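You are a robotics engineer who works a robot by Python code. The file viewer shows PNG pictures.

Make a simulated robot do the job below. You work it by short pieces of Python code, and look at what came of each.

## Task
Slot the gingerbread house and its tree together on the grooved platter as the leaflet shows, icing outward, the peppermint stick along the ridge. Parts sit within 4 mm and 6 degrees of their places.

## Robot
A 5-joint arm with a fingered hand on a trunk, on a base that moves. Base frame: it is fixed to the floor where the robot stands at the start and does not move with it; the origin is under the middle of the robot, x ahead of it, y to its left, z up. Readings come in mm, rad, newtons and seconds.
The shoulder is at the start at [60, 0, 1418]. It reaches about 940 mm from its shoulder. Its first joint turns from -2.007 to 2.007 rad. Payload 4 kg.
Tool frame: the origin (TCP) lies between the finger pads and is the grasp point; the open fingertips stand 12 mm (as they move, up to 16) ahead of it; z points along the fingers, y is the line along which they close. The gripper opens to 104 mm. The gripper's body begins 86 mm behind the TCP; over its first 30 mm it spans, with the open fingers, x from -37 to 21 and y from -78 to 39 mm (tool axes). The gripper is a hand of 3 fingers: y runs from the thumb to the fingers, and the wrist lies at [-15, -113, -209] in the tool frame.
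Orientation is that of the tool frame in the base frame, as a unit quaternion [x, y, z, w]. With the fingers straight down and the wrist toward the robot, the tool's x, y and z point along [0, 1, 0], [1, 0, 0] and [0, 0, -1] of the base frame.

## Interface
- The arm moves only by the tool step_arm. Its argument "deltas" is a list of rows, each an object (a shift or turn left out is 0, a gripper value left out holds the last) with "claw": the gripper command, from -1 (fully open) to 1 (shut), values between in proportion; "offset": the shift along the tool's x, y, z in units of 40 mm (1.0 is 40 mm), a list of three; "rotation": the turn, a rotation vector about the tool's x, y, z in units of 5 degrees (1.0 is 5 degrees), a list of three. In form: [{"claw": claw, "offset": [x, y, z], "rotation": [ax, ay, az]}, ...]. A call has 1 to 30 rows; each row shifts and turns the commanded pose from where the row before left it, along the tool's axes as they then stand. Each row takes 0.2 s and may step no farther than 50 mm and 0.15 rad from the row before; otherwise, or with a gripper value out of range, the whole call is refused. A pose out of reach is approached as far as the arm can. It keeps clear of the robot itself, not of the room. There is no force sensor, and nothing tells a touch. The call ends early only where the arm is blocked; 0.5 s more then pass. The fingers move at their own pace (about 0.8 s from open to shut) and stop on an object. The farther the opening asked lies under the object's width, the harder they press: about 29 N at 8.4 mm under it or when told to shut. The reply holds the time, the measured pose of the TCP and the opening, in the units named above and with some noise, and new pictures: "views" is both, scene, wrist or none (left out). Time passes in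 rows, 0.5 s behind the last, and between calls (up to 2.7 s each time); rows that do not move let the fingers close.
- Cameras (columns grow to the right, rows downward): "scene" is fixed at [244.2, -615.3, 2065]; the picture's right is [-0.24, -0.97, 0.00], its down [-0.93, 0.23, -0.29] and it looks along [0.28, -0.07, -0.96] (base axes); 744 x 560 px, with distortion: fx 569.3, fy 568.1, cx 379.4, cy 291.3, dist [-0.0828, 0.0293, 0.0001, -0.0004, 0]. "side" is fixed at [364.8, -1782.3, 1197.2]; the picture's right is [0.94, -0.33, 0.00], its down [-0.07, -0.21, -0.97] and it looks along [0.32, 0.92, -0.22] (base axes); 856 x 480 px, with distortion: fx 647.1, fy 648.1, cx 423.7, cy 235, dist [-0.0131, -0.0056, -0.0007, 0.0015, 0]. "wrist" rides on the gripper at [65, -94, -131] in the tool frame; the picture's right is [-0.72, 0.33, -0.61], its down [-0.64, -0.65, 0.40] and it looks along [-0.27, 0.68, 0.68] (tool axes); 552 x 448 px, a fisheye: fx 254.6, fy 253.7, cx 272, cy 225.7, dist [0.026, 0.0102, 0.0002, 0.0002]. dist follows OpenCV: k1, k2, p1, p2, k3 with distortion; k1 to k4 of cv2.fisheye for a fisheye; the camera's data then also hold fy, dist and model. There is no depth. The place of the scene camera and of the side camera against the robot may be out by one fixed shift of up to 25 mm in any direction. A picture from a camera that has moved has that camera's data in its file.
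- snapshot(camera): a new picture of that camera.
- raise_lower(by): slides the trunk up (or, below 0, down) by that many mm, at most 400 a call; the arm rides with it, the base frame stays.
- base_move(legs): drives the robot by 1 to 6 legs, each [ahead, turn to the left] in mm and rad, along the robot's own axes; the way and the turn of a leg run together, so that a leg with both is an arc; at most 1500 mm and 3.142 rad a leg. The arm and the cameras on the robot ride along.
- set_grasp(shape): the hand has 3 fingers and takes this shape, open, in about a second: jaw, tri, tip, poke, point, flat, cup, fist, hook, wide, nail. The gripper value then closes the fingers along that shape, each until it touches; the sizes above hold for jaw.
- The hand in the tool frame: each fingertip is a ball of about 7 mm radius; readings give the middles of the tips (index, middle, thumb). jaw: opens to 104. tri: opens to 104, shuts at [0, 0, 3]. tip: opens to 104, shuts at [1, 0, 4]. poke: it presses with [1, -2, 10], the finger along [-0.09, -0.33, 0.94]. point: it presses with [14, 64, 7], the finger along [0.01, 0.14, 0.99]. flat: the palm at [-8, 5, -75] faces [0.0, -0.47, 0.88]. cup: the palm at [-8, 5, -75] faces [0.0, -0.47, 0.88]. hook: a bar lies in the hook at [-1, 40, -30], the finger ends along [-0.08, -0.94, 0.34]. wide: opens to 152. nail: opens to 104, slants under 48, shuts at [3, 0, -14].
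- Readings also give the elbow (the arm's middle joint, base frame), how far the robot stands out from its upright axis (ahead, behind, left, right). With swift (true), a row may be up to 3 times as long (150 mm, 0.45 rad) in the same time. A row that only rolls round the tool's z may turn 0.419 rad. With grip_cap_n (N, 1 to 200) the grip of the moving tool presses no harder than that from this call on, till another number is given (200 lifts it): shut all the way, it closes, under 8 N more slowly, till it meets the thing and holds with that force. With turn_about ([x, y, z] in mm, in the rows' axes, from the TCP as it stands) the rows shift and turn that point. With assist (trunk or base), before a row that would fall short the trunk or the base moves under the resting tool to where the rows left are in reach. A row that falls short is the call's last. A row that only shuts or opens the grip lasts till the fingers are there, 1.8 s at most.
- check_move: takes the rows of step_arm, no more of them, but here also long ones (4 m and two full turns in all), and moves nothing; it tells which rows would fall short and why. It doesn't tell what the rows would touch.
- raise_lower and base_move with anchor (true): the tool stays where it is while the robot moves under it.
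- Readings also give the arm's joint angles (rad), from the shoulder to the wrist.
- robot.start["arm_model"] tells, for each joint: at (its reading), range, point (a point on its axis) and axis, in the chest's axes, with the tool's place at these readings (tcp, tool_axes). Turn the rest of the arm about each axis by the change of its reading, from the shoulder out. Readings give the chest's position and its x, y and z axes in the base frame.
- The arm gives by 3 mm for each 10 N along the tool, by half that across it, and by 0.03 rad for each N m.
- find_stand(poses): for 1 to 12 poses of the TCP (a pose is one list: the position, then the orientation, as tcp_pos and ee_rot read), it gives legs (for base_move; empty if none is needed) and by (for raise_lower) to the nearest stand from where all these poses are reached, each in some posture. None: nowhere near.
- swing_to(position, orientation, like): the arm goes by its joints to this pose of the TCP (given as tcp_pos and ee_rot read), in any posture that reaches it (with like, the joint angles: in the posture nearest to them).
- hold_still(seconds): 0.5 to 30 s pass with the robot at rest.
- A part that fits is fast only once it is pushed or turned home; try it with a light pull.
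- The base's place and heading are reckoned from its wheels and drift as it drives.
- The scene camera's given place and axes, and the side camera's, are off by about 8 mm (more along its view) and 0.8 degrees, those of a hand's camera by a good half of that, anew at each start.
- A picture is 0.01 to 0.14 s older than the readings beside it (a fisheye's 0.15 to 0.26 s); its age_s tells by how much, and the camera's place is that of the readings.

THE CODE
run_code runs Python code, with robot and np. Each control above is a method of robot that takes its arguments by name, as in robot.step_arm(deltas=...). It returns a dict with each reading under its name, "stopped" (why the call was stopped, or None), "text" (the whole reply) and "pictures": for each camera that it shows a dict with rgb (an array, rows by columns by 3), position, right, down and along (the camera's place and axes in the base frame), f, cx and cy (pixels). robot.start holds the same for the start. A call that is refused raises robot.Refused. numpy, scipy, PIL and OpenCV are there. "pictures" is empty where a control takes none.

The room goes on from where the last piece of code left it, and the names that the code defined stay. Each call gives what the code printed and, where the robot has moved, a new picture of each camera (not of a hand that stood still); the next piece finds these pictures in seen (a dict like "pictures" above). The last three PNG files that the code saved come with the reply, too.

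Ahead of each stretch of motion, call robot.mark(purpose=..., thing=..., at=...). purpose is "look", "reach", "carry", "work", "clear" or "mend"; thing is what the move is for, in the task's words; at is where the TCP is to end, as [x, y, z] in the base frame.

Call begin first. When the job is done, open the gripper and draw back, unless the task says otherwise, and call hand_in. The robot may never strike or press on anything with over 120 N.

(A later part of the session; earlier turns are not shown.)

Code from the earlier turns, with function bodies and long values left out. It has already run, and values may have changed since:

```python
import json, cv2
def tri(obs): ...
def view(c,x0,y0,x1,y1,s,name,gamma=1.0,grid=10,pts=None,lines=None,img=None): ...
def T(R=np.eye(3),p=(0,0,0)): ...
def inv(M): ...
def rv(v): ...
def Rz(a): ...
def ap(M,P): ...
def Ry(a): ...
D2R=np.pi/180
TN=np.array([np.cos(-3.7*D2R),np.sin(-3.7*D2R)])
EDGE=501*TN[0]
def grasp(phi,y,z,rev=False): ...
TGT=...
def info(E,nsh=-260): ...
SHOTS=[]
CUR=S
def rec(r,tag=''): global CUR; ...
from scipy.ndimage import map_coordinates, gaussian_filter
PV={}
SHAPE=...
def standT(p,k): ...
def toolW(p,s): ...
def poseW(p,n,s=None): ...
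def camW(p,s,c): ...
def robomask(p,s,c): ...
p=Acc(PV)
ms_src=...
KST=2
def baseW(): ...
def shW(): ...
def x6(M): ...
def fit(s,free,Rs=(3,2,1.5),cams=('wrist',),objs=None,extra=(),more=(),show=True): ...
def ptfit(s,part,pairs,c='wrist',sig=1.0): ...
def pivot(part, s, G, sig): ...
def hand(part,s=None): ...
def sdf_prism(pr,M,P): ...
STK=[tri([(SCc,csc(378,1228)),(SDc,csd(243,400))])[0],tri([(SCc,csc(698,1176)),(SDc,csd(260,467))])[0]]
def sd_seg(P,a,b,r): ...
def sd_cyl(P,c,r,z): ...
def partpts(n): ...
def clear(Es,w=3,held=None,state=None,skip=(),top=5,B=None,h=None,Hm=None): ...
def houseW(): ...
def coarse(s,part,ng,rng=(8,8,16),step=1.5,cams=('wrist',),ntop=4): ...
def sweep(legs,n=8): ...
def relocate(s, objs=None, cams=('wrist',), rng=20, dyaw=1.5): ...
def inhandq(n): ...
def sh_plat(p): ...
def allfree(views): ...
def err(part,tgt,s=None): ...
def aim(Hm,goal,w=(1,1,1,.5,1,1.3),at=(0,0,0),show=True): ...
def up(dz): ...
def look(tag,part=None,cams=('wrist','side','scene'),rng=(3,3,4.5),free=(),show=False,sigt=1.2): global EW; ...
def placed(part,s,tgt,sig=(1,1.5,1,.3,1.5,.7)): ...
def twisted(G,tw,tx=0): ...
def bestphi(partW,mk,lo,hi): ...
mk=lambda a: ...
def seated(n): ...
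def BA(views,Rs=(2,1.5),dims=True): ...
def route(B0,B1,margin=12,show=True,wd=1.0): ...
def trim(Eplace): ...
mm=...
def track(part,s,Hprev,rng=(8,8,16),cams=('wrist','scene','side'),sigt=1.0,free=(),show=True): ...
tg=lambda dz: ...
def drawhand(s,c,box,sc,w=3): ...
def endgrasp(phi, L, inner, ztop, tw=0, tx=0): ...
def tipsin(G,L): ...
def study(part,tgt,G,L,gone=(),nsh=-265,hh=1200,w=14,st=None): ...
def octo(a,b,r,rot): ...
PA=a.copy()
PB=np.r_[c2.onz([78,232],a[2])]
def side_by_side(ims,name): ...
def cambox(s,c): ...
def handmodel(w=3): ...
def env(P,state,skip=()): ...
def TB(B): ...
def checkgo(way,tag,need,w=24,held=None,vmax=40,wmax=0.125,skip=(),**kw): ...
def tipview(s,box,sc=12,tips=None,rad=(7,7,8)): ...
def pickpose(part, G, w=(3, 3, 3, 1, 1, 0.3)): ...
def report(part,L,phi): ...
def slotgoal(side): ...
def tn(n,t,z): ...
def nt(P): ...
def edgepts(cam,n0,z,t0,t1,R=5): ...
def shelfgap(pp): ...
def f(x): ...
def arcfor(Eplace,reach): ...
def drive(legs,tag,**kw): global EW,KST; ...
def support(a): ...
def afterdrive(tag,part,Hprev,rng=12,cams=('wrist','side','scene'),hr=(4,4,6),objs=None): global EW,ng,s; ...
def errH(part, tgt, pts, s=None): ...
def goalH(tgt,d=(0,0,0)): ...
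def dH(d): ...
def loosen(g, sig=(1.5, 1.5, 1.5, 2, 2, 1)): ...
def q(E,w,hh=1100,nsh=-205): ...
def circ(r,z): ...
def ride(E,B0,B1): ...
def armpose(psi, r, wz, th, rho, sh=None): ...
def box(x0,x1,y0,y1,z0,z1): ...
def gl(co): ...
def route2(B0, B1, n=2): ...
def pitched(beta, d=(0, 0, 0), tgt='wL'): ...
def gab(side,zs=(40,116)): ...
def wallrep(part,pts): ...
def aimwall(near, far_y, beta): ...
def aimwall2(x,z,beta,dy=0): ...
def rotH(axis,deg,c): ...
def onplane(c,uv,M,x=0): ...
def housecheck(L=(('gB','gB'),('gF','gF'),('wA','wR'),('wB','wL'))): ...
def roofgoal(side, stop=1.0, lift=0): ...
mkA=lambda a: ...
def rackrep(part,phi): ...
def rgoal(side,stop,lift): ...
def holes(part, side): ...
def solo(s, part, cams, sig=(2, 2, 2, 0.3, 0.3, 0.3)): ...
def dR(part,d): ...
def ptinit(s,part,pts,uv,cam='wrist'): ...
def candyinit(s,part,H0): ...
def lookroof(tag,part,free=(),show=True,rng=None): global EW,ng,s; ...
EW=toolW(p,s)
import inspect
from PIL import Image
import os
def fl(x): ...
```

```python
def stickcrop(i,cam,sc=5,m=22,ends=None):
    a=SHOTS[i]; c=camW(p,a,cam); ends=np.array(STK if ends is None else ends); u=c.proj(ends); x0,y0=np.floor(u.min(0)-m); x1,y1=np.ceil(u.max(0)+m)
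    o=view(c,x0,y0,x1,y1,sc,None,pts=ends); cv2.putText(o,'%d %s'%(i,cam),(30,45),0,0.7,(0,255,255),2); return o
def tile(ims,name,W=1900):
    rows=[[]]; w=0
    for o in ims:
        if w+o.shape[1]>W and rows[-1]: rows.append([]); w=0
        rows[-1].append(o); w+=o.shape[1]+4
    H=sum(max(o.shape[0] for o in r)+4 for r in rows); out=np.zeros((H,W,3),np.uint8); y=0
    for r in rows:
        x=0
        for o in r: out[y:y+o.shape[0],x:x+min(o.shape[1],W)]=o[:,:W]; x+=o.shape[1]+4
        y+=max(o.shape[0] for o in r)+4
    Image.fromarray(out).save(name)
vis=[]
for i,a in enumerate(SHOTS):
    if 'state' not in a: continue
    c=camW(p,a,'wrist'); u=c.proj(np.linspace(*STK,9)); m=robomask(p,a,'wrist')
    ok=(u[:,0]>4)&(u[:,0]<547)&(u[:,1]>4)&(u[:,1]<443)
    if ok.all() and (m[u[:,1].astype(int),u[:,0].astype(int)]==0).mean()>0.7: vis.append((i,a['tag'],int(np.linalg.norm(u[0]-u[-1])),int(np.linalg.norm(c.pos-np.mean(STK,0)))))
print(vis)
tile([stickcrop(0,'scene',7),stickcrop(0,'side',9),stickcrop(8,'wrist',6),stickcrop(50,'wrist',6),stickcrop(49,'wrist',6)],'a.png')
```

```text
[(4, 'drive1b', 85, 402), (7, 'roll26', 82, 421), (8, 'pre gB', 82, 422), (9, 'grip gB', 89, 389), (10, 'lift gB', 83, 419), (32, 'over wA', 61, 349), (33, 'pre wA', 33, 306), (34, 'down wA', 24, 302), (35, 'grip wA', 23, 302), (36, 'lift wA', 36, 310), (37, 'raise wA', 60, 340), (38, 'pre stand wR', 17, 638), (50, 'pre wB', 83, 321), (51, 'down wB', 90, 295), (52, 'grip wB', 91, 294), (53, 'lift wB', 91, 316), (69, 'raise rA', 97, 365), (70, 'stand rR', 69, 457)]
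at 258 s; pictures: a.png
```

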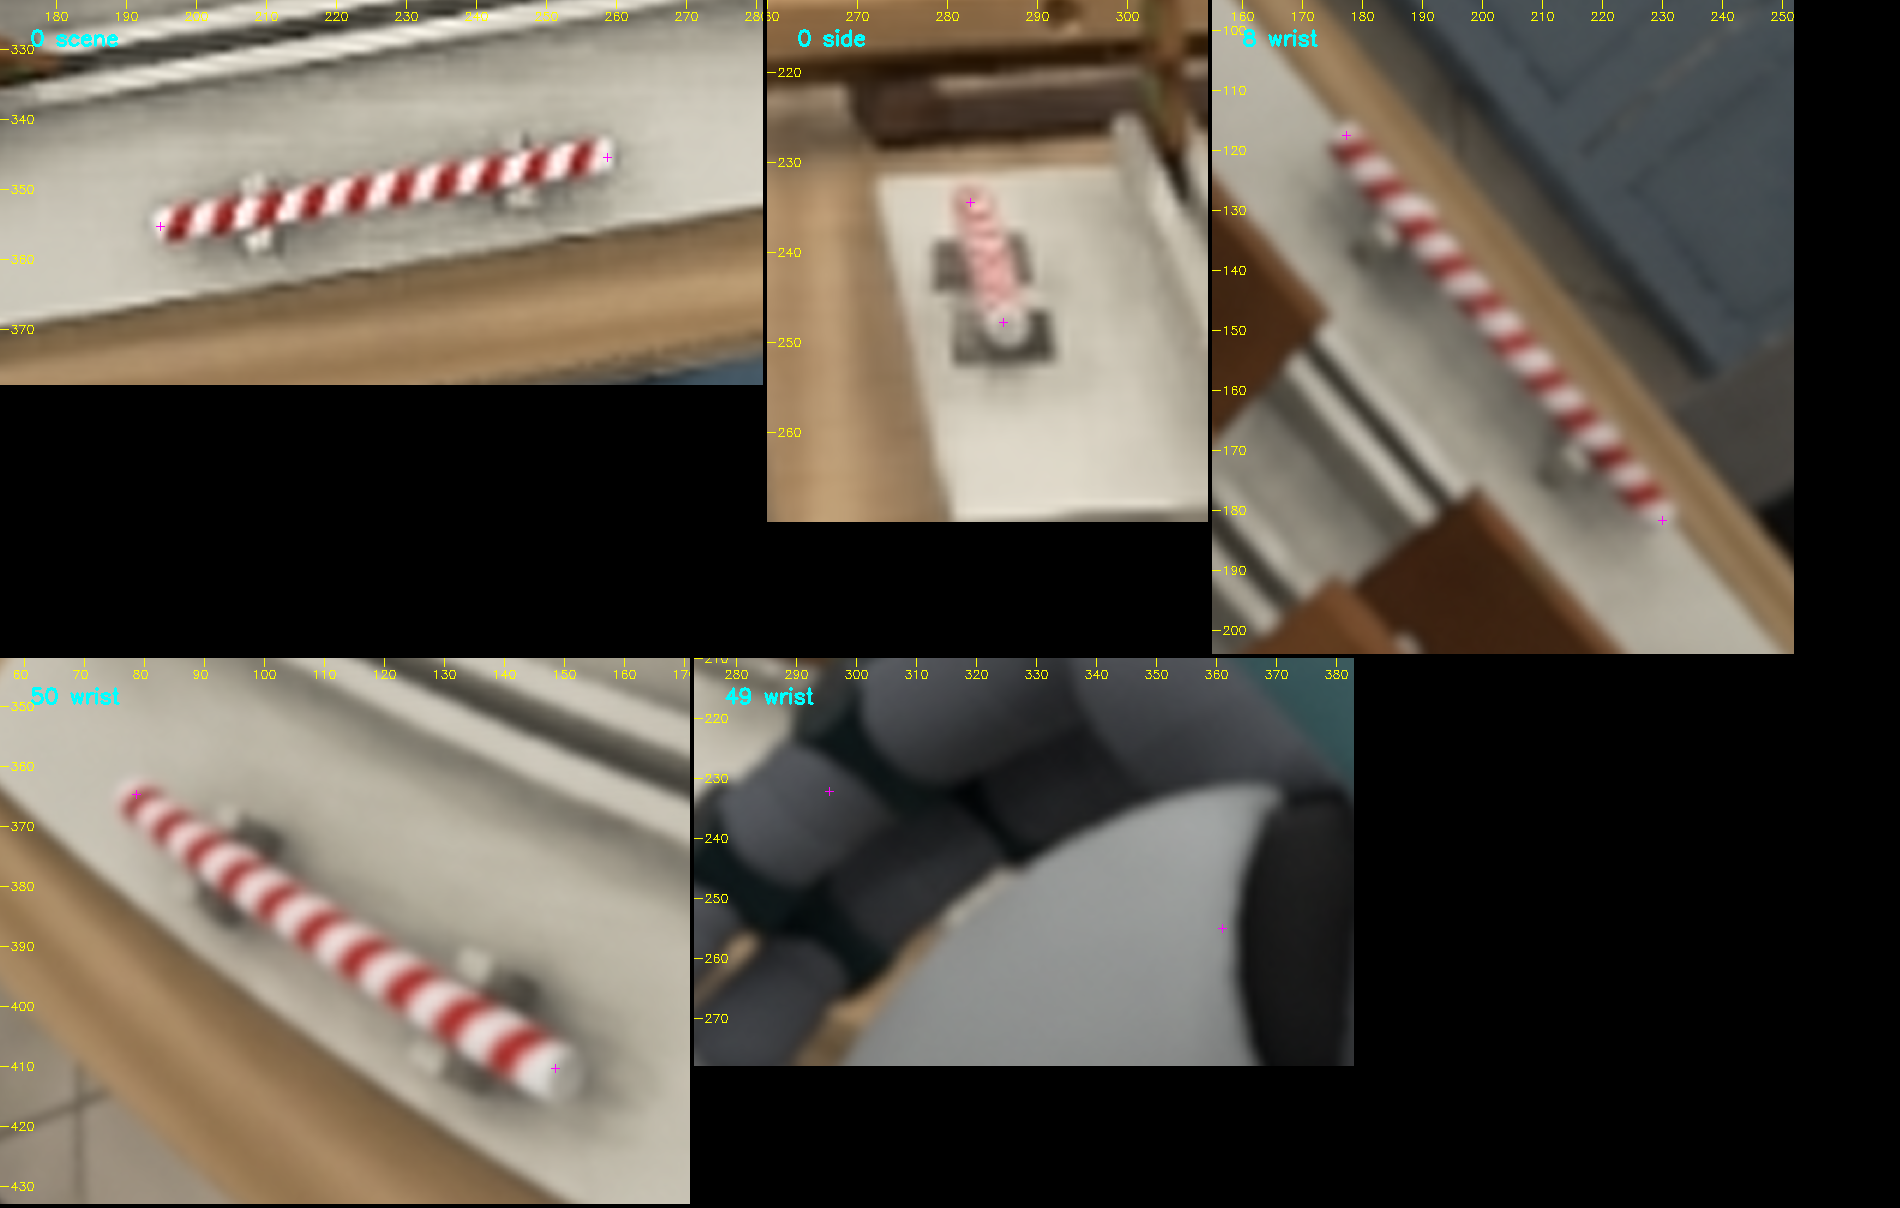

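```python
tile([stickcrop(32,'wrist',7,16),stickcrop(34,'wrist',9,18),stickcrop(52,'wrist',7,16),stickcrop(69,'wrist',7,16),stickcrop(9,'wrist',7,12)],'a.png')
print([ap(inv(poseW(p,'RACK')),a).round(1) for a in STK])
```

```text
[array([  19.6, -110.6,   15.6]), array([  18.7, -247.6,   16.8])]
at 258 s; pictures: a.png
```

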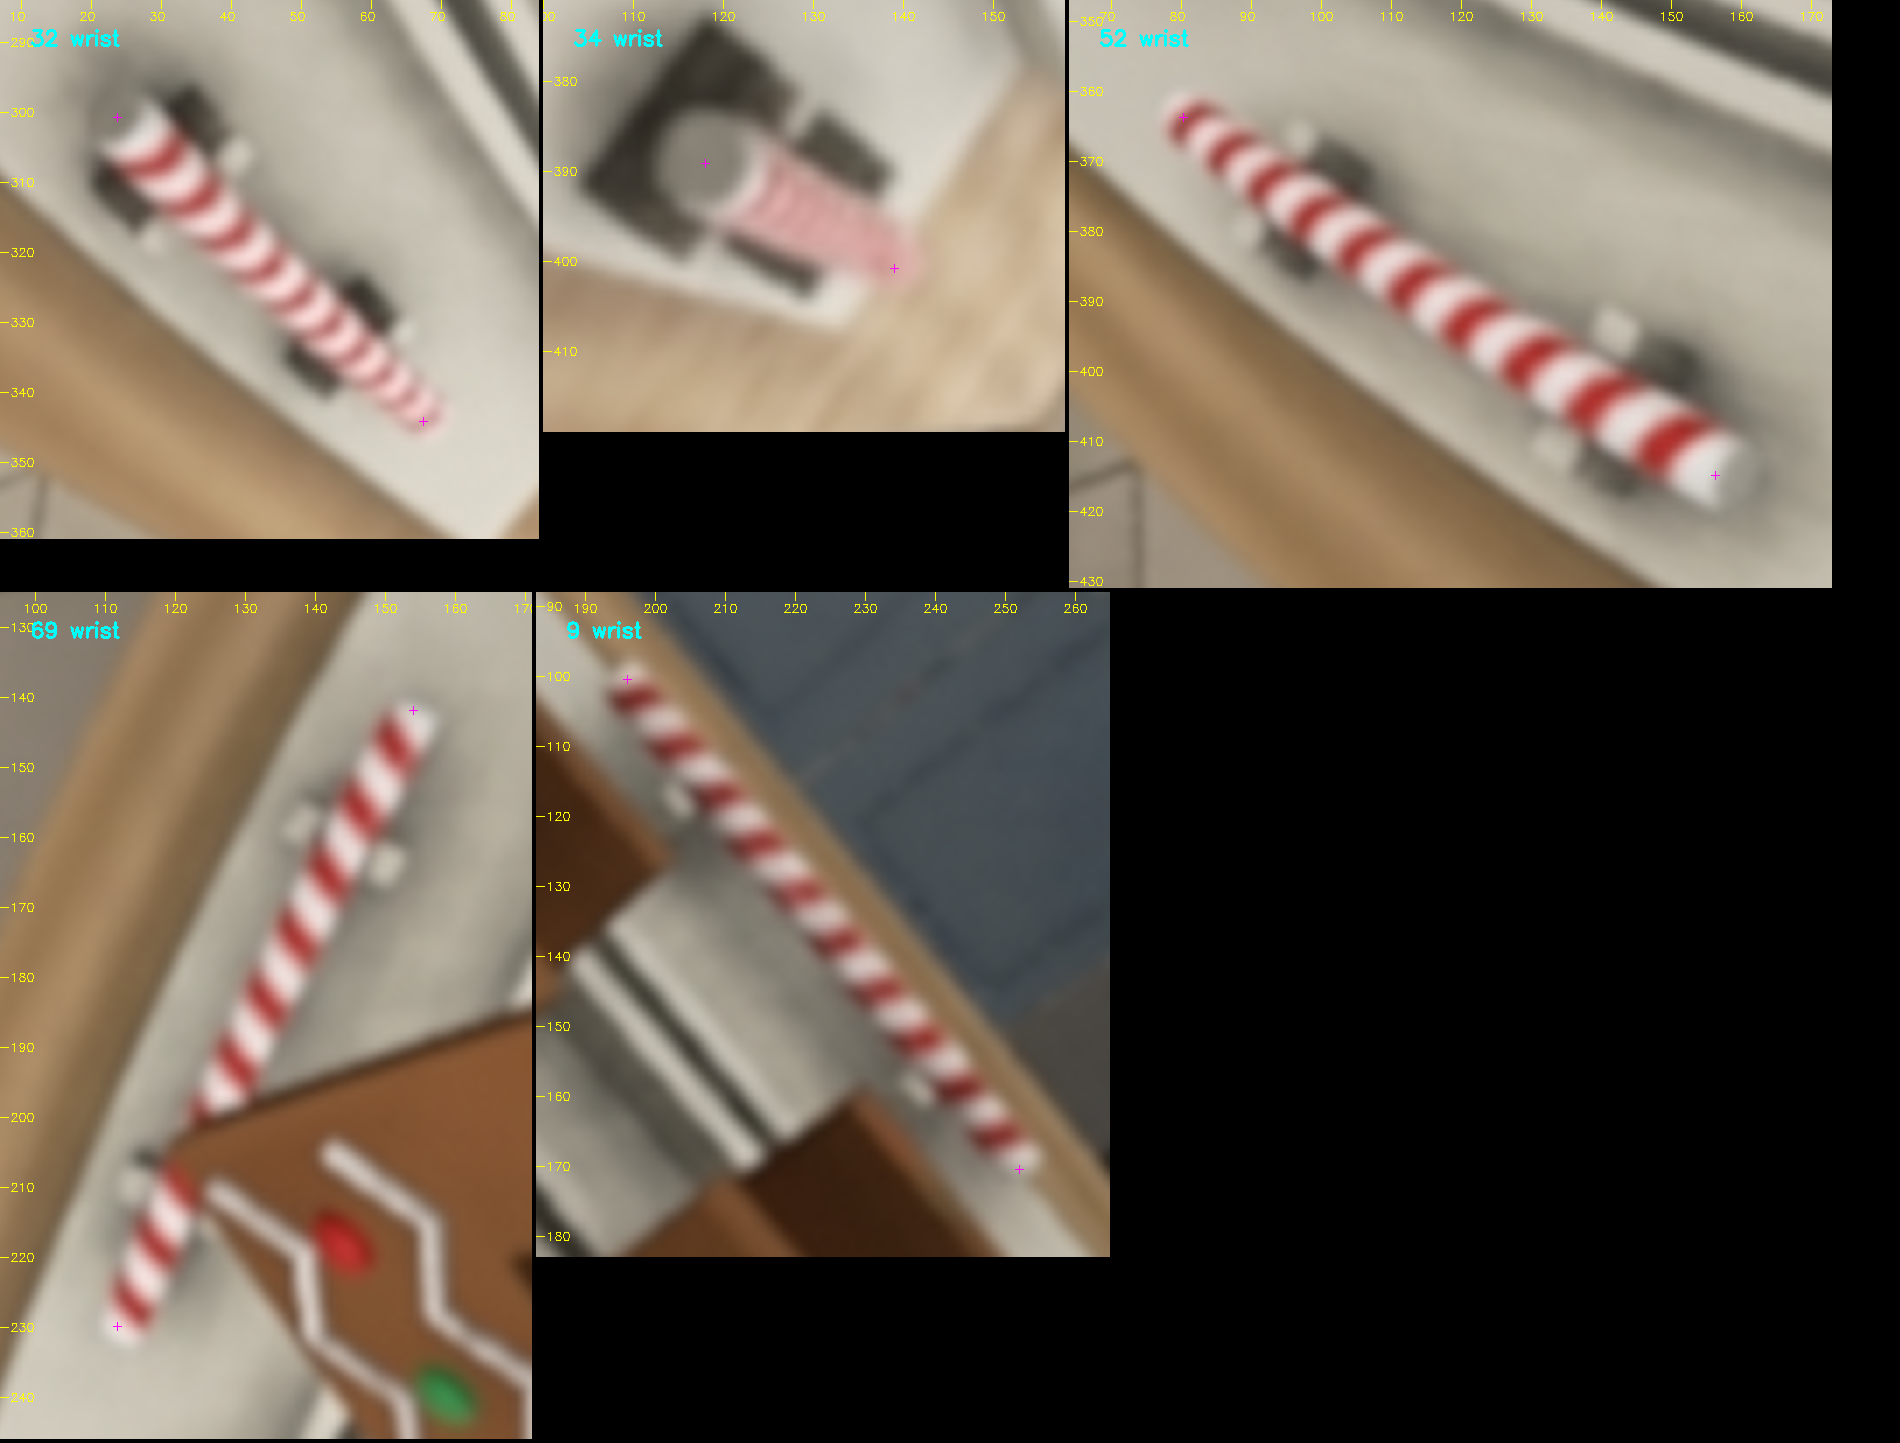

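```python
from scipy.ndimage import binary_dilation
SG=dict(r=5.0,L=69.0,pitch=11.4,w=5.0,tilt=0.4,spin=0.0)
def stick_render(c,M,rays,sg,shape,ss):
    Mi=inv(M); o=ap(Mi,c.pos); d=rays@Mi[:3,:3].T
    a=d[:,0]**2+d[:,2]**2; b=o[0]*d[:,0]+o[2]*d[:,2]; rho2=o[0]**2+o[2]**2-b*b/a; px=np.linalg.norm(o)/270/ss
    cov=np.clip(0.5+(sg['r']-np.sqrt(np.maximum(rho2,0)))/(1.5*px),0,1); hc=np.sqrt(np.maximum(sg['r']**2-rho2,0)/a)
    P1=o+d*(-b/a-hc)[:,None]; y2=o[1]+d[:,1]*(-b/a+hc); lo=np.minimum(P1[:,1],y2); hi=np.maximum(P1[:,1],y2)
    cov=cov*np.clip(0.5+(sg['L']-lo)/(1.5*px),0,1)*np.clip(0.5+(hi+sg['L'])/(1.5*px),0,1); side=np.clip(0.5+(sg['L']-abs(P1[:,1]))/(1.5*px),0,1)
    u=(P1[:,1]+sg['tilt']*(P1[:,0]*np.cos(sg['spin'])+P1[:,2]*np.sin(sg['spin'])))/sg['pitch']+5.5
    k=np.clip(np.round(u),0,11); red=np.clip(0.5+(sg['w']/2-abs(u-k)*sg['pitch'])/(2*px),0,1)*side
    nw=(P1*[1,0,1]/sg['r'])@M[:3,:3].T; sh=np.clip(nw[:,2],-1,1); wh=cov*side*(1-red)
    F=np.stack([cov*red,wh,cov*(1-side),cov*red*sh,wh*sh],1).reshape(shape[0],ss,shape[1],ss,5).mean((1,3))
    return gaussian_filter(F,(sg.get('blur',0.8),sg.get('blur',0.8),0))
class SV:
    # one view of the stick: window, rays, background and the mask of what hides it
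    def __init__(v,a,cam,M,ss=3,extra=None,usemask=True):
        v.a,v.cam,v.ss=a,cam,ss; v.c=c=camW(p,a,cam); H,W=c.img.shape[:2]; u=c.proj(ap(M,[[x,y,z] for y in np.linspace(-70,70,15) for x in(-5,5) for z in(-5,5)]))
        v.x0,v.y0=np.maximum(np.floor(u.min(0)-8),0).astype(int); v.x1,v.y1=np.minimum(np.ceil(u.max(0)+8),[W,H]).astype(int); v.shape=(v.y1-v.y0,v.x1-v.x0)
        gx,gy=np.meshgrid(v.x0+(np.arange(v.shape[1]*ss)+.5)/ss-.5,v.y0+(np.arange(v.shape[0]*ss)+.5)/ss-.5); v.rays=c.ray(np.c_[gx.ravel(),gy.ravel()])
        v.im=np.clip(c.img[v.y0:v.y1,v.x0:v.x1],0,255); v.hid=(robomask(p,a,cam)[v.y0:v.y1,v.x0:v.x1]>0) if usemask else np.zeros(v.shape,bool)
        if extra is not None:
            m=np.zeros((H,W),np.uint8)
            for pl in extra: cv2.fillPoly(m,[np.array(pl,np.int32)],1)
            v.hid=v.hid|(m[v.y0:v.y1,v.x0:v.x1]>0)
        v.setbg(M,SG)
    def sg(v,sg): return dict(sg,blur={'wrist':0.9,'scene':0.55,'side':0.6}[v.cam])
    def setbg(v,M,sg):
        F=stick_render(v.c,M,v.rays,v.sg(sg),v.shape,v.ss); m=binary_dilation(F[...,:3].sum(2)>0.08,iterations=1); v.use=m&~v.hid
        v.bg=cv2.inpaint(v.im.astype(np.uint8),m.astype(np.uint8),2,cv2.INPAINT_TELEA).astype(float)
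    def res(v,M,sg,img=False):
        F=stick_render(v.c,M,v.rays,v.sg(sg),v.shape,v.ss); B=v.bg*(1-F[...,:3].sum(2))[...,None]; A=F[v.use]; y=(v.im-B)[v.use]; w=np.ones(len(A))
        C0=np.array([[170,50,50],[205,195,190],[150,150,145],[0,0,0],[0,0,0]],float); lam=np.array([.1,.1,.1,.5,.5])
        for it in range(3):
            C=np.linalg.solve(A.T@(A*w[:,None])+np.diag(lam),A.T@(y*w[:,None])+lam[:,None]*C0); r=y-A@C; w=1/(1+(r**2).mean(1)/20**2)
        if img: return B+F@C
        l=r.mean(1,keepdims=True); return (r-0.6*l).ravel()/10
def stickfit(views,M0,sig=(2,2,2,2,2),geo=(),rounds=3,frame=None,show=True):
    # pose change: shift x,y,z and turns about x and z (stick axes); spin is the stripes' phase
    keys=['spin']+list(geo); x=np.r_[np.zeros(5),[SG[k] for k in keys]]; sig=np.array(sig,float)
    def un(x): return M0@T(rv(np.array([x[3],0,x[4]])*D2R),x[:3]),dict(SG,**dict(zip(keys,x[5:])))
    Mv=lambda v,M:M if frame is None else frame(v)@M
    def f(x): M,sg=un(x); return np.concatenate([v.res(Mv(v,M),sg) for v in views]+[2*x[:5]/sig])
    st=np.r_[.1,.1,.1,.1,.1,[.03]*len(keys)]
    for r_ in range(rounds):
        M,sg=un(x)
        for v in views: v.setbg(Mv(v,M),sg)
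        for it in range(4):
            r0=f(x); J=np.stack([(f(x+st[i]*np.eye(len(x))[i])-f(x-st[i]*np.eye(len(x))[i]))/(2*st[i]) for i in range(len(x))],1); w=1/(1+r0**2); w[-5:]=1
            Hh=J.T@(J*w[:,None])+1e-3*np.eye(len(x)); x=x-1.3*np.linalg.solve(Hh,J.T@(w*r0))
    M,sg=un(x)
    if show: print('stick fit',x.round(2),'+-',(2*np.sqrt(np.diag(np.linalg.inv(Hh)))).round(2),'rms',[round(float(np.sqrt(np.mean(v.res(Mv(v,M),sg)**2))),2) for v in views])
    return M,sg
def stickshow(views,M,sg,name='a.png',sc=5,frame=None):
    out=[]
    for v in views:
        a=v.im.copy(); b=v.res(M if frame is None else frame(v)@M,sg,True); b[v.hid]*=0.4; o=np.concatenate([a,b],0 if v.shape[1]>v.shape[0] else 1)
        k=min(sc,900/max(o.shape[:2])); out.append(cv2.resize(np.clip(o,0,255).astype(np.uint8),None,fx=k,fy=k,interpolation=cv2.INTER_CUBIC))
    tile(out,name)
RK=poseW(p,'RACK'); MS0=RK@T(p=[19.2,-179.3,16.2])
import time; t0=time.time()
VS=[SV(SHOTS[i],c,MS0) for i,c in((0,'scene'),(8,'wrist'),(9,'wrist'),(32,'wrist'),(34,'wrist'),(50,'wrist'),(52,'wrist'))]
for sp in np.arange(0,6.28,0.785): print(round(sp,2),[round(float(np.mean(v.res(MS0,dict(SG,spin=sp))**2)),2) for v in VS])
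print(time.time()-t0)
```

```text
0.0 [3.61, 1.21, 1.33, 1.18, 0.69, 2.32, 2.72]
0.78 [3.62, 1.21, 1.33, 1.14, 0.65, 2.33, 2.73]
1.57 [3.62, 1.21, 1.34, 1.14, 0.66, 2.32, 2.72]
2.36 [3.62, 1.22, 1.34, 1.17, 0.68, 2.33, 2.73]
3.14 [3.62, 1.22, 1.34, 1.19, 0.69, 2.33, 2.73]
3.92 [3.62, 1.22, 1.34, 1.18, 0.7, 2.31, 2.69]
4.71 [3.62, 1.22, 1.34, 1.17, 0.69, 2.3, 2.67]
5.5 [3.62, 1.21, 1.34, 1.18, 0.7, 2.29, 2.67]
1.9057238101959229
at 258 s; pictures: none, as the robot has not moved
```

```python
stickshow(VS,MS0,SG)
for dy in np.arange(-6,6.1,1.5): print(dy,[round(float(np.mean(v.res(MS0@T(p=[0,dy,0]),SG)**2)),2) for v in VS])
print(VS[0].c.ray(np.array([[100.,100],[200,200]])))
```

```text
-6.0 [3.83, 1.23, 1.37, 1.25, 0.81, 2.47, 2.91]
-4.5 [3.75, 1.23, 1.36, 1.21, 0.76, 2.4, 2.82]
-3.0 [3.7, 1.22, 1.35, 1.17, 0.72, 2.37, 2.79]
-1.5 [3.67, 1.21, 1.33, 1.17, 0.69, 2.37, 2.79]
0.0 [3.61, 1.21, 1.33, 1.18, 0.69, 2.32, 2.72]
1.5 [3.59, 1.24, 1.36, 1.15, 0.67, 2.26, 2.62]
3.0 [3.64, 1.27, 1.39, 1.12, 0.64, 2.27, 2.63]
4.5 [3.69, 1.3, 1.42, 1.15, 0.68, 2.39, 2.81]
6.0 [3.69, 1.31, 1.45, 1.24, 0.69, 2.47, 2.93]
[[ 0.611  0.283 -0.739]
 [ 0.472  0.18  -0.863]]
at 258 s; pictures: a.png
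```

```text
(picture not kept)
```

```python
srcR=inspect.getsource(stick_render).replace("/sg['pitch']+5.5","/sg['pitch']+5.0").replace("np.round(u),0,11)","np.round(u),0,10)"); exec(srcR)
SG.update(pitch=12.6,w=5.5,L=70)
for sp in np.arange(0,6.28,1.57): print(round(sp,2),[round(float(np.mean(v.res(MS0,dict(SG,spin=sp))**2)),2) for v in VS])
best=min(np.arange(0,6.28,0.785),key=lambda sp:sum(np.mean(v.res(MS0,dict(SG,spin=sp))**2) for v in VS)); SG['spin']=best
MS1,sg1=stickfit(VS,MS0,geo=('r','L','pitch','w','tilt'))
print(sg1,x6(inv(RK)@MS1)); stickshow(VS,MS1,sg1)
```

```text
0.0 [3.55, 1.16, 1.28, 1.17, 0.68, 2.35, 2.77]
1.57 [3.67, 1.17, 1.3, 1.03, 0.66, 2.26, 2.66]
3.14 [3.61, 1.19, 1.32, 1.18, 0.69, 2.39, 2.78]
4.71 [3.61, 1.22, 1.34, 1.08, 0.69, 2.16, 2.42]
stick fit [ 0.49  0.24  1.54 -0.39 -0.09  5.53  5.16 68.79 13.49  6.25  0.82] +- [0.03 0.09 0.05 0.05 0.04 0.03 0.04 0.14 0.01 0.13 0.01] rms [1.8, 0.68, 0.72, 0.63, 0.81, 0.82, 0.58]
{'r': np.float64(5.1574406584841235), 'L': np.float64(68.78942395298738), 'pitch': np.float64(13.493908417984715), 'w': np.float64(6.249647017930207), 'tilt': np.float64(0.815391808831403), 'spin': np.float64(5.526747178125303)} [  19.69 -179.06   17.74   -0.39   -0.     -0.09]
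at 258 s; pictures: a.png
```

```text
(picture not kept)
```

```python
srcR=srcR.replace("/sg['pitch']+5.0","/sg['pitch']+4.5").replace("np.round(u),0,10)","np.round(u),0,9)"); exec(srcR)
SG.update(pitch=13.6,w=6.5,L=70,tilt=0.4)
for v in VS: v.setbg(MS0,SG)
best=min(np.arange(0,6.28,0.785),key=lambda sp:sum(np.mean(v.res(MS0,dict(SG,spin=sp))**2) for v in VS)); SG['spin']=best
MS1,sg1=stickfit(VS,MS0,geo=('r','L','pitch','w','tilt'),rounds=4)
print(sg1,x6(inv(RK)@MS1)); stickshow(VS,MS1,sg1)
```

```text
stick fit [ 0.28 -0.41 -0.88  0.21 -0.14  0.02  4.99 70.33 13.56  6.22  0.53] +- [0.03 0.1  0.05 0.04 0.04 0.04 0.03 0.15 0.01 0.11 0.01] rms [0.79, 0.35, 0.45, 0.48, 0.57, 0.72, 0.45]
{'r': np.float64(4.992219839484648), 'L': np.float64(70.33414121953807), 'pitch': np.float64(13.562378352177573), 'w': np.float64(6.2238140921443605), 'tilt': np.float64(0.5319130939380183), 'spin': np.float64(0.018542503323277833)} [  19.48 -179.71   15.32    0.21    0.     -0.14]
at 258 s; pictures: a.png
```

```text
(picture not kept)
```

```python
SG.update({k:float(v) for k,v in sg1.items()}); SG['L']=70.0
MSR=RK@T(p=[19.5,-179.6,15.3]); STK=[ap(MSR,[0,65,0]),ap(MSR,[0,-65,0])]
TGT['st']=T(Rz(-np.pi/2),[0,0.7,155])
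B,h=baseW(); print('base',B.round(2),B[:2]@TN-EDGE,'h',h,'shoulder',shW().round(0))
def sgrasp(phi,y=0,beta=0,tipz=3.0): return T(Ry(beta*D2R))@grasp(phi,y,0)@T(p=[0,0,-tipz])
for phi in (45,50,55,60):
    for beta in (0,6):
        G=sgrasp(phi,0,beta)
        print(phi,beta,'pick ',info(MSR@G,-275)); print('      place',info(houseW()@TGT['st']@G,-265))
for n in('tA','tB'): print(n,poseW(p,n+'_rack')[:3,3].round(1),x6(inv(RK)@poseW(p,n+'_rack')).round(1))
print(PA,PB)
```

```text
base [ 176.9  -379.71    1.37] -298.9250462361915 h 1108.05783178255 shoulder [ 189. -321. 1108.]
45 0 pick  psi  39.4 th 124.4 roll   58.9 reach  304 wrist z 1022 shoulder  179  -714
      place psi -43.5 th 124.4 roll   59.0 reach  697 wrist z 1164 shoulder  237    27
45 6 pick  psi  42.5 th 128.7 roll   64.2 reach  343 wrist z 1033 shoulder  177  -754
      place psi -40.4 th 128.7 roll   64.2 reach  670 wrist z 1176 shoulder  233   -34
50 0 pick  psi  41.7 th 120.9 roll   63.2 reach  316 wrist z 1008 shoulder  177  -743
      place psi -41.2 th 120.9 roll   63.2 reach  661 wrist z 1150 shoulder  234   -18
50 6 pick  psi  44.5 th 125.0 roll   68.4 reach  354 wrist z 1019 shoulder  175  -781
      place psi -38.4 th 125.0 roll   68.5 reach  640 wrist z 1161 shoulder  231   -71
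55 0 pick  psi  43.6 th 117.3 roll   67.1 reach  328 wrist z  992 shoulder  176  -768
      place psi -39.3 th 117.3 roll   67.2 reach  632 wrist z 1134 shoulder  232   -54
55 6 pick  psi  46.1 th 121.2 roll   72.3 reach  363 wrist z 1004 shoulder  173  -805
      place psi -36.8 th 121.2 roll   72.3 reach  615 wrist z 1146 shoulder  229   -98
60 0 pick  psi  45.2 th 113.5 roll   70.8 reach  338 wrist z  976 shoulder  174  -791
      place psi -37.7 th 113.6 roll   70.9 reach  610 wrist z 1118 shoulder  230   -82
60 6 pick  psi  47.4 th 117.4 roll   75.9 reach  370 wrist z  987 shoulder  172  -824
      place psi -35.5 th 117.4 roll   76.0 reach  596 wrist z 1129 shoulder  228  -119
tA [ 601.8 -241.9  867.5] [ 74.7 -49.7   0.    0.    0.1  -0.1]
tB [ 584.8 -501.   867.6] [  74.8 -309.3    0.     0.     0.1    0. ]
[475.183 -90.525 896.456] [880.124 -81.603 896.456]
at 258 s; pictures: none, as the robot has not moved
```

```python
c_=clear([EW],w=104,B=B,h=h); assert c_>25
Gs=sgrasp(55); Epick=MSR@Gs
robot.mark(purpose='reach',thing='peppermint stick',at=[float(a) for a in ap(inv(standT(p,KST)),Epick[:3,3])])
r=rec(robot.set_grasp(shape='tip'),'shape tip'); print(r['text'][:1200])
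s=look('tip shape')
tile([view(s['wrist'],150,120,552,448,3,None),view(s['side'],300,100,480,260,4,None)],'a.png')
```

```text
clear: index-rA 52.2@0, index-rB 59.0@0, middle-rB 63.3@0, middle-rA 66.2@0, index-gF 67.6@0
shape tip t 259.2 stop None tcp [762.3, -514.7, 1008.9] w 90.3 q [ 1.74   0.452  2.023 -0.182  2.072] base [155.0, -390.8, 1.404] chest [152.5, -387.7, 1108.1]
time: 259.2
tcp_pos: [762.3, -514.7, 1008.9]
ee_rot: [0.779, -0.221, 0.506, -0.297]
grip_width: 90.3
shape: tip
fingertips: [[-0.4, 58.7, 2.3], [-8.7, -2.9, -45.5], [-0.1, -59.4, 1.5]]
joint angles: [1.74, 0.452, 0.0, 2.023, 0.0, -0.182, 2.072]
elbow: [335.8, -388.5, 1400.3]
trunk travel left (down, up): [-621.0, 369.0]
robot x, y, heading: [155.0, -390.8, 1.404]
stands out: [286.0, 286.0, 326.0, 639.0]
chest position: [152.5, -387.7, 1108.1]
chest axes: [[0.1659, 0.9861, 0.0], [-0.9861, 0.1659, 0.0001], [0.0001, 0.0, 1.0]]
  tool against plan [-0.29 -0.32  0.25  0.07 -0.03  0.05] d [-0.3  -0.27  0.11 -0.02 -0.03 -0.05]
at 260 s; pictures: scene, wrist, side, a.png
```

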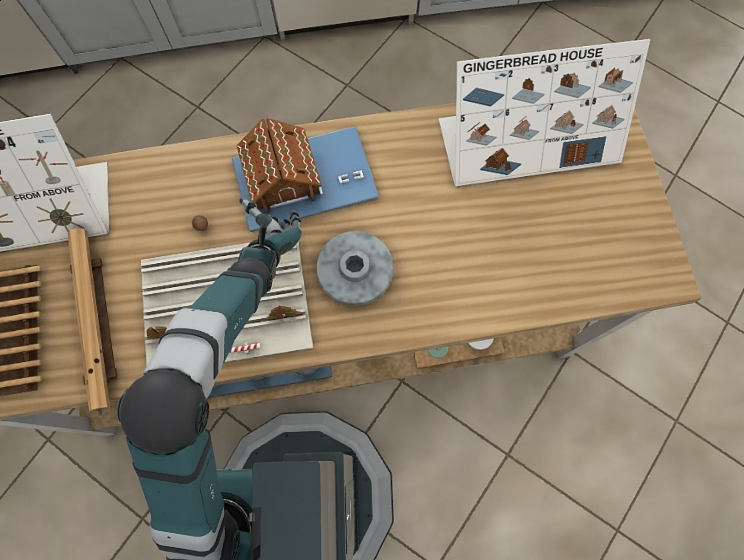

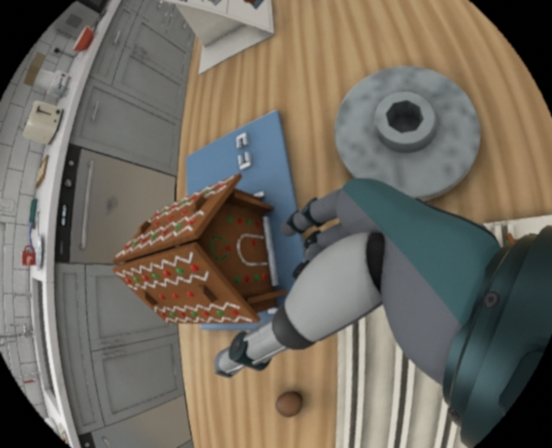

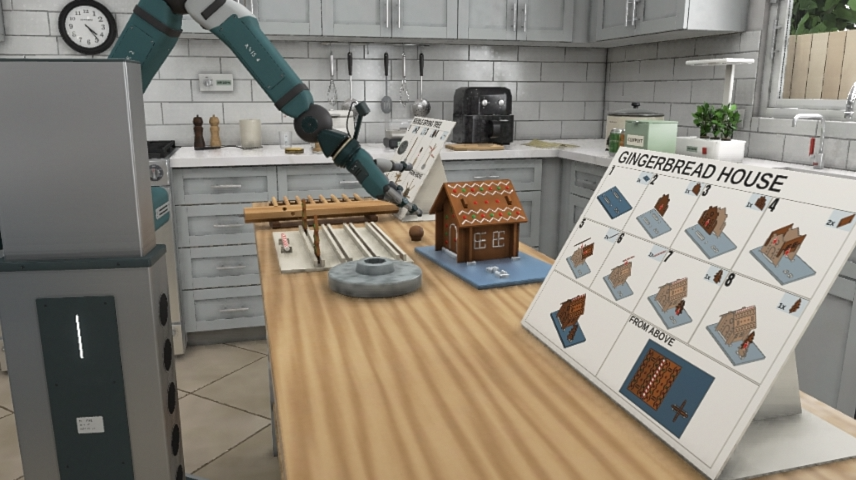

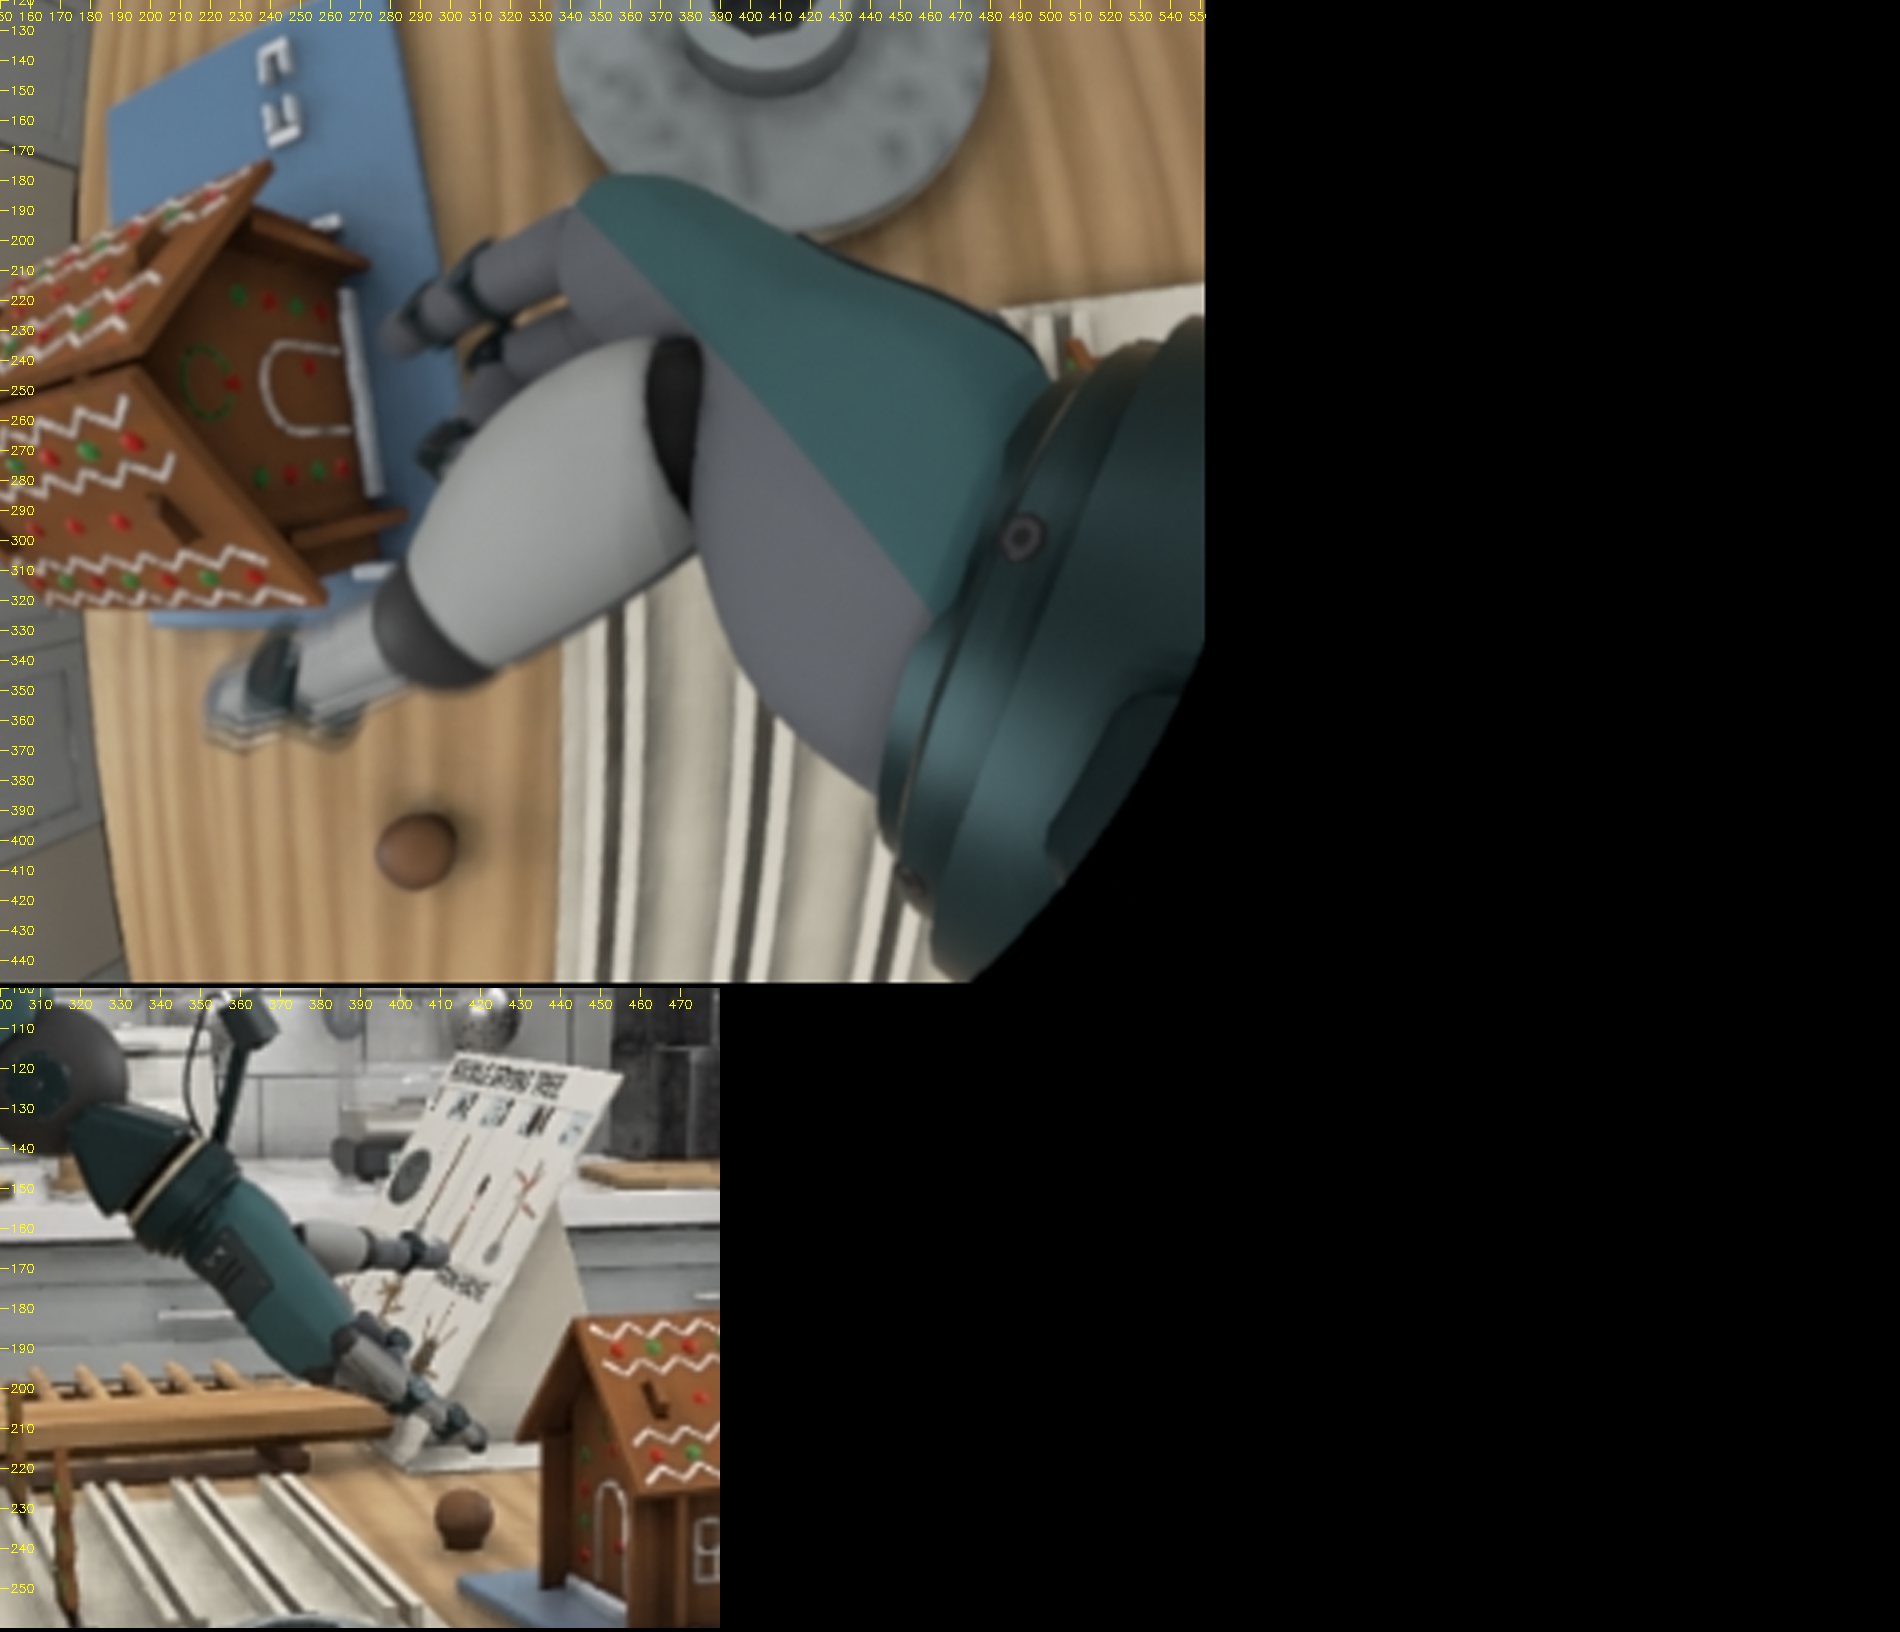

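```python
s=look('tip shape 2'); c=camW(p,s,'wrist'); Ew=toolW(p,s)
print(robot.snapshot(camera='side').keys())
def onx(uv,x):
    o=ap(inv(Ew),c.pos); d=Ew[:3,:3].T@c.ray(np.array([uv],float))[0]; return (o+d*(x-o[0])/d[0]).round(1)
for nm,uv,x in(('index tip',(286,232),0),('index DIP',(293,222),2),('index PIP',(308,212),5),('mid DIP',(299,270),-10),('mid PIP',(311,238),-12)): print(nm,onx(uv,x))
tile([view(c,260,180,380,310,8,None,gamma=0.7,pts=ap(Ew,[[-0.4,58.7,2.3],[-8.7,-2.9,-45.5]])),view(camW(p,s,'side'),360,145,440,225,10,None,gamma=0.7,pts=ap(Ew,[[-0.4,58.7,2.3],[-8.7,-2.9,-45.5],[0,-59,1.5],onx((299,270),-10),onx((311,238),-12)]))],'a.png')
```

```text
tool against plan [ 0.05 -0.01  0.03  0.01  0.01 -0.01] d [-0.25 -0.27  0.13 -0.01 -0.02 -0.06]
dict_keys(['stopped', 'text', 'taken', 'pictures'])
index tip [ 0.  53.8  2.5]
index DIP [ 2.  59.5 -5.8]
index PIP [  5.   54.2 -27.8]
mid DIP [-10.   12.1 -19.1]
mid PIP [-12.   46.9 -17.5]
at 264 s; pictures: a.png
```

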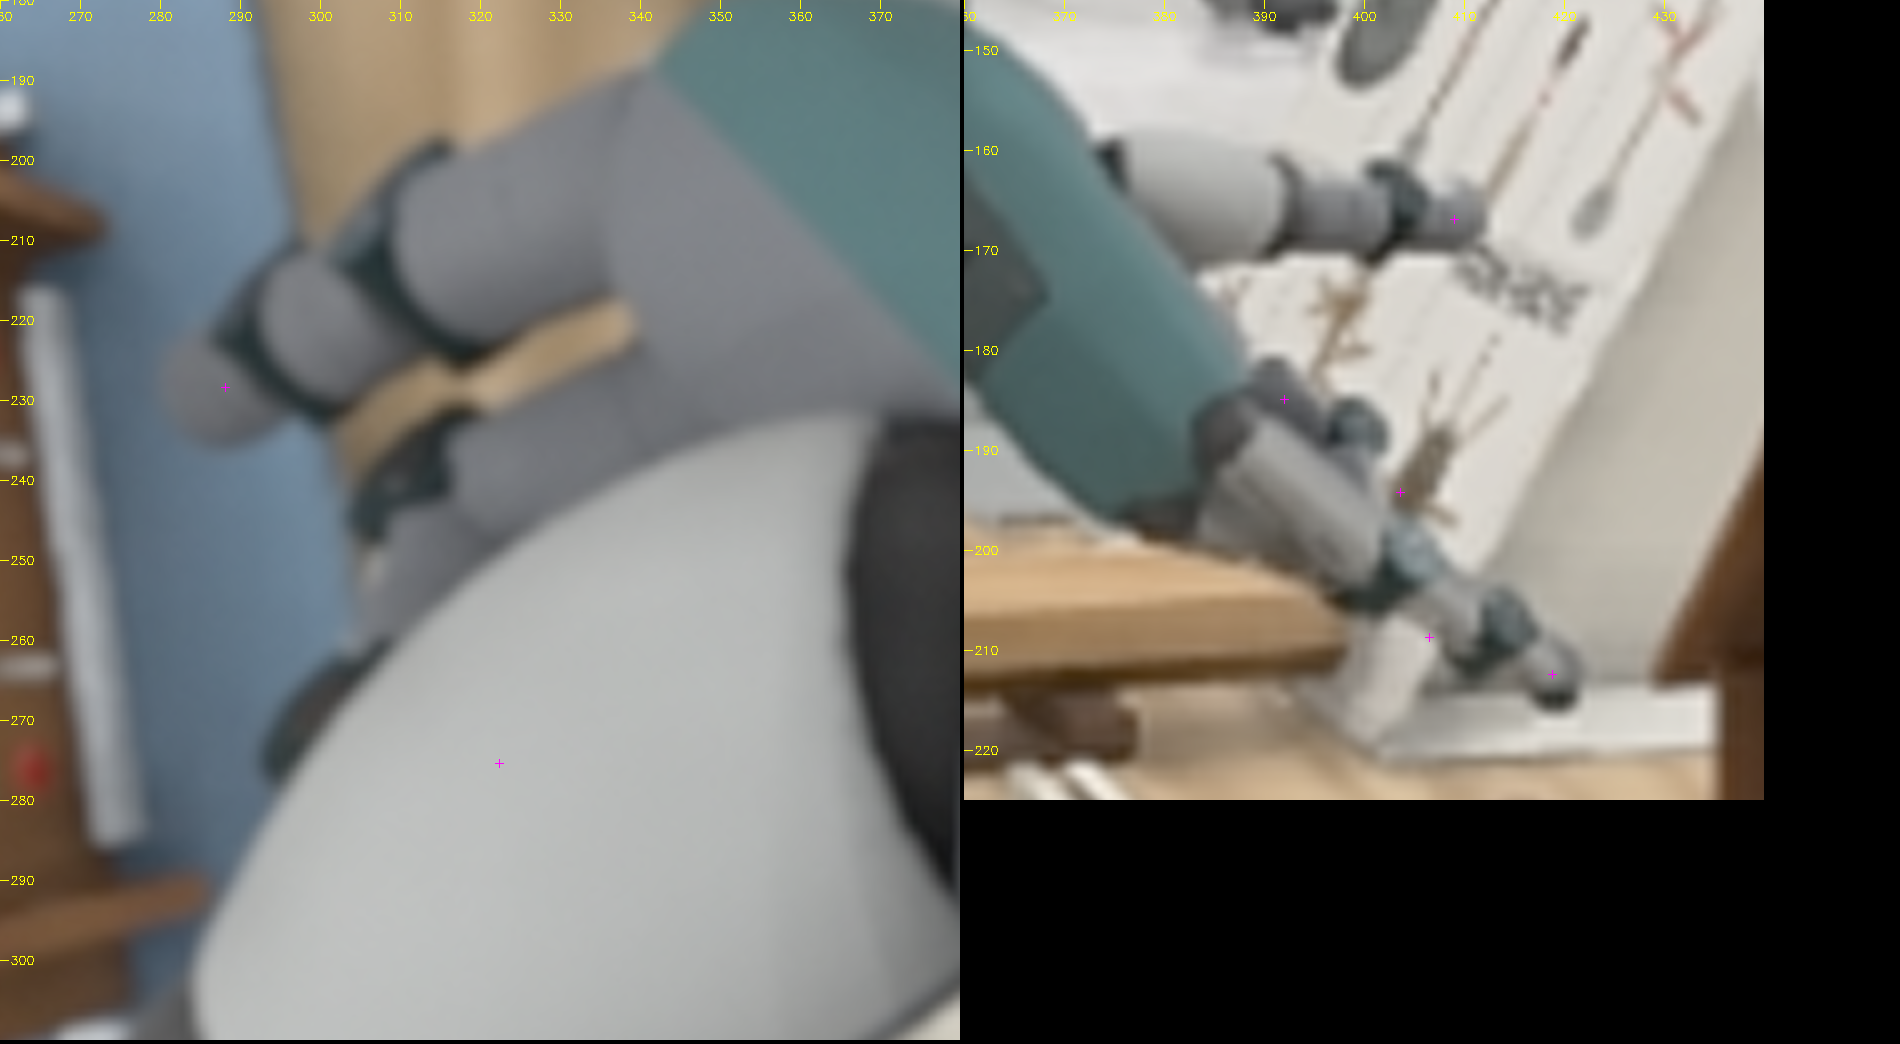

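```python
cs_=camW(p,s,'side')
for nm,a,b in(('mid DIP',(303,271),(398.5,188.7)),('index DIP',(297,222),(412.5,208)),('index PIP',(316,212),(402,201)),('thumb IP',(0,0),(0,0)))[:3]:
    X,e=tri([(c,np.array(a,float)),(cs_,np.array(b,float))]); print(nm,ap(inv(Ew),X).round(1),e)
print(onx((314,241),-9),onx((314,241),-6))
print(CUR['fingertips'])
```

```text
mid DIP [ -6.3   3.7 -31.2] [array([1.9, 0.2]), array([ 0.5, -0.2])]
index DIP [  2.4  54.  -13.7] [array([0.4, 0. ]), array([ 0.2, -0.1])]
index PIP [  5.2  45.8 -39.2] [array([0.5, 0. ]), array([ 0.2, -0.1])]
[ -9.   35.9 -26.7] [ -6.   31.  -30.9]
[[-0.4, 58.7, 2.3], [-8.7, -2.9, -45.5], [-0.1, -59.4, 1.5]]
at 264 s; pictures: none, as the robot has not moved
```

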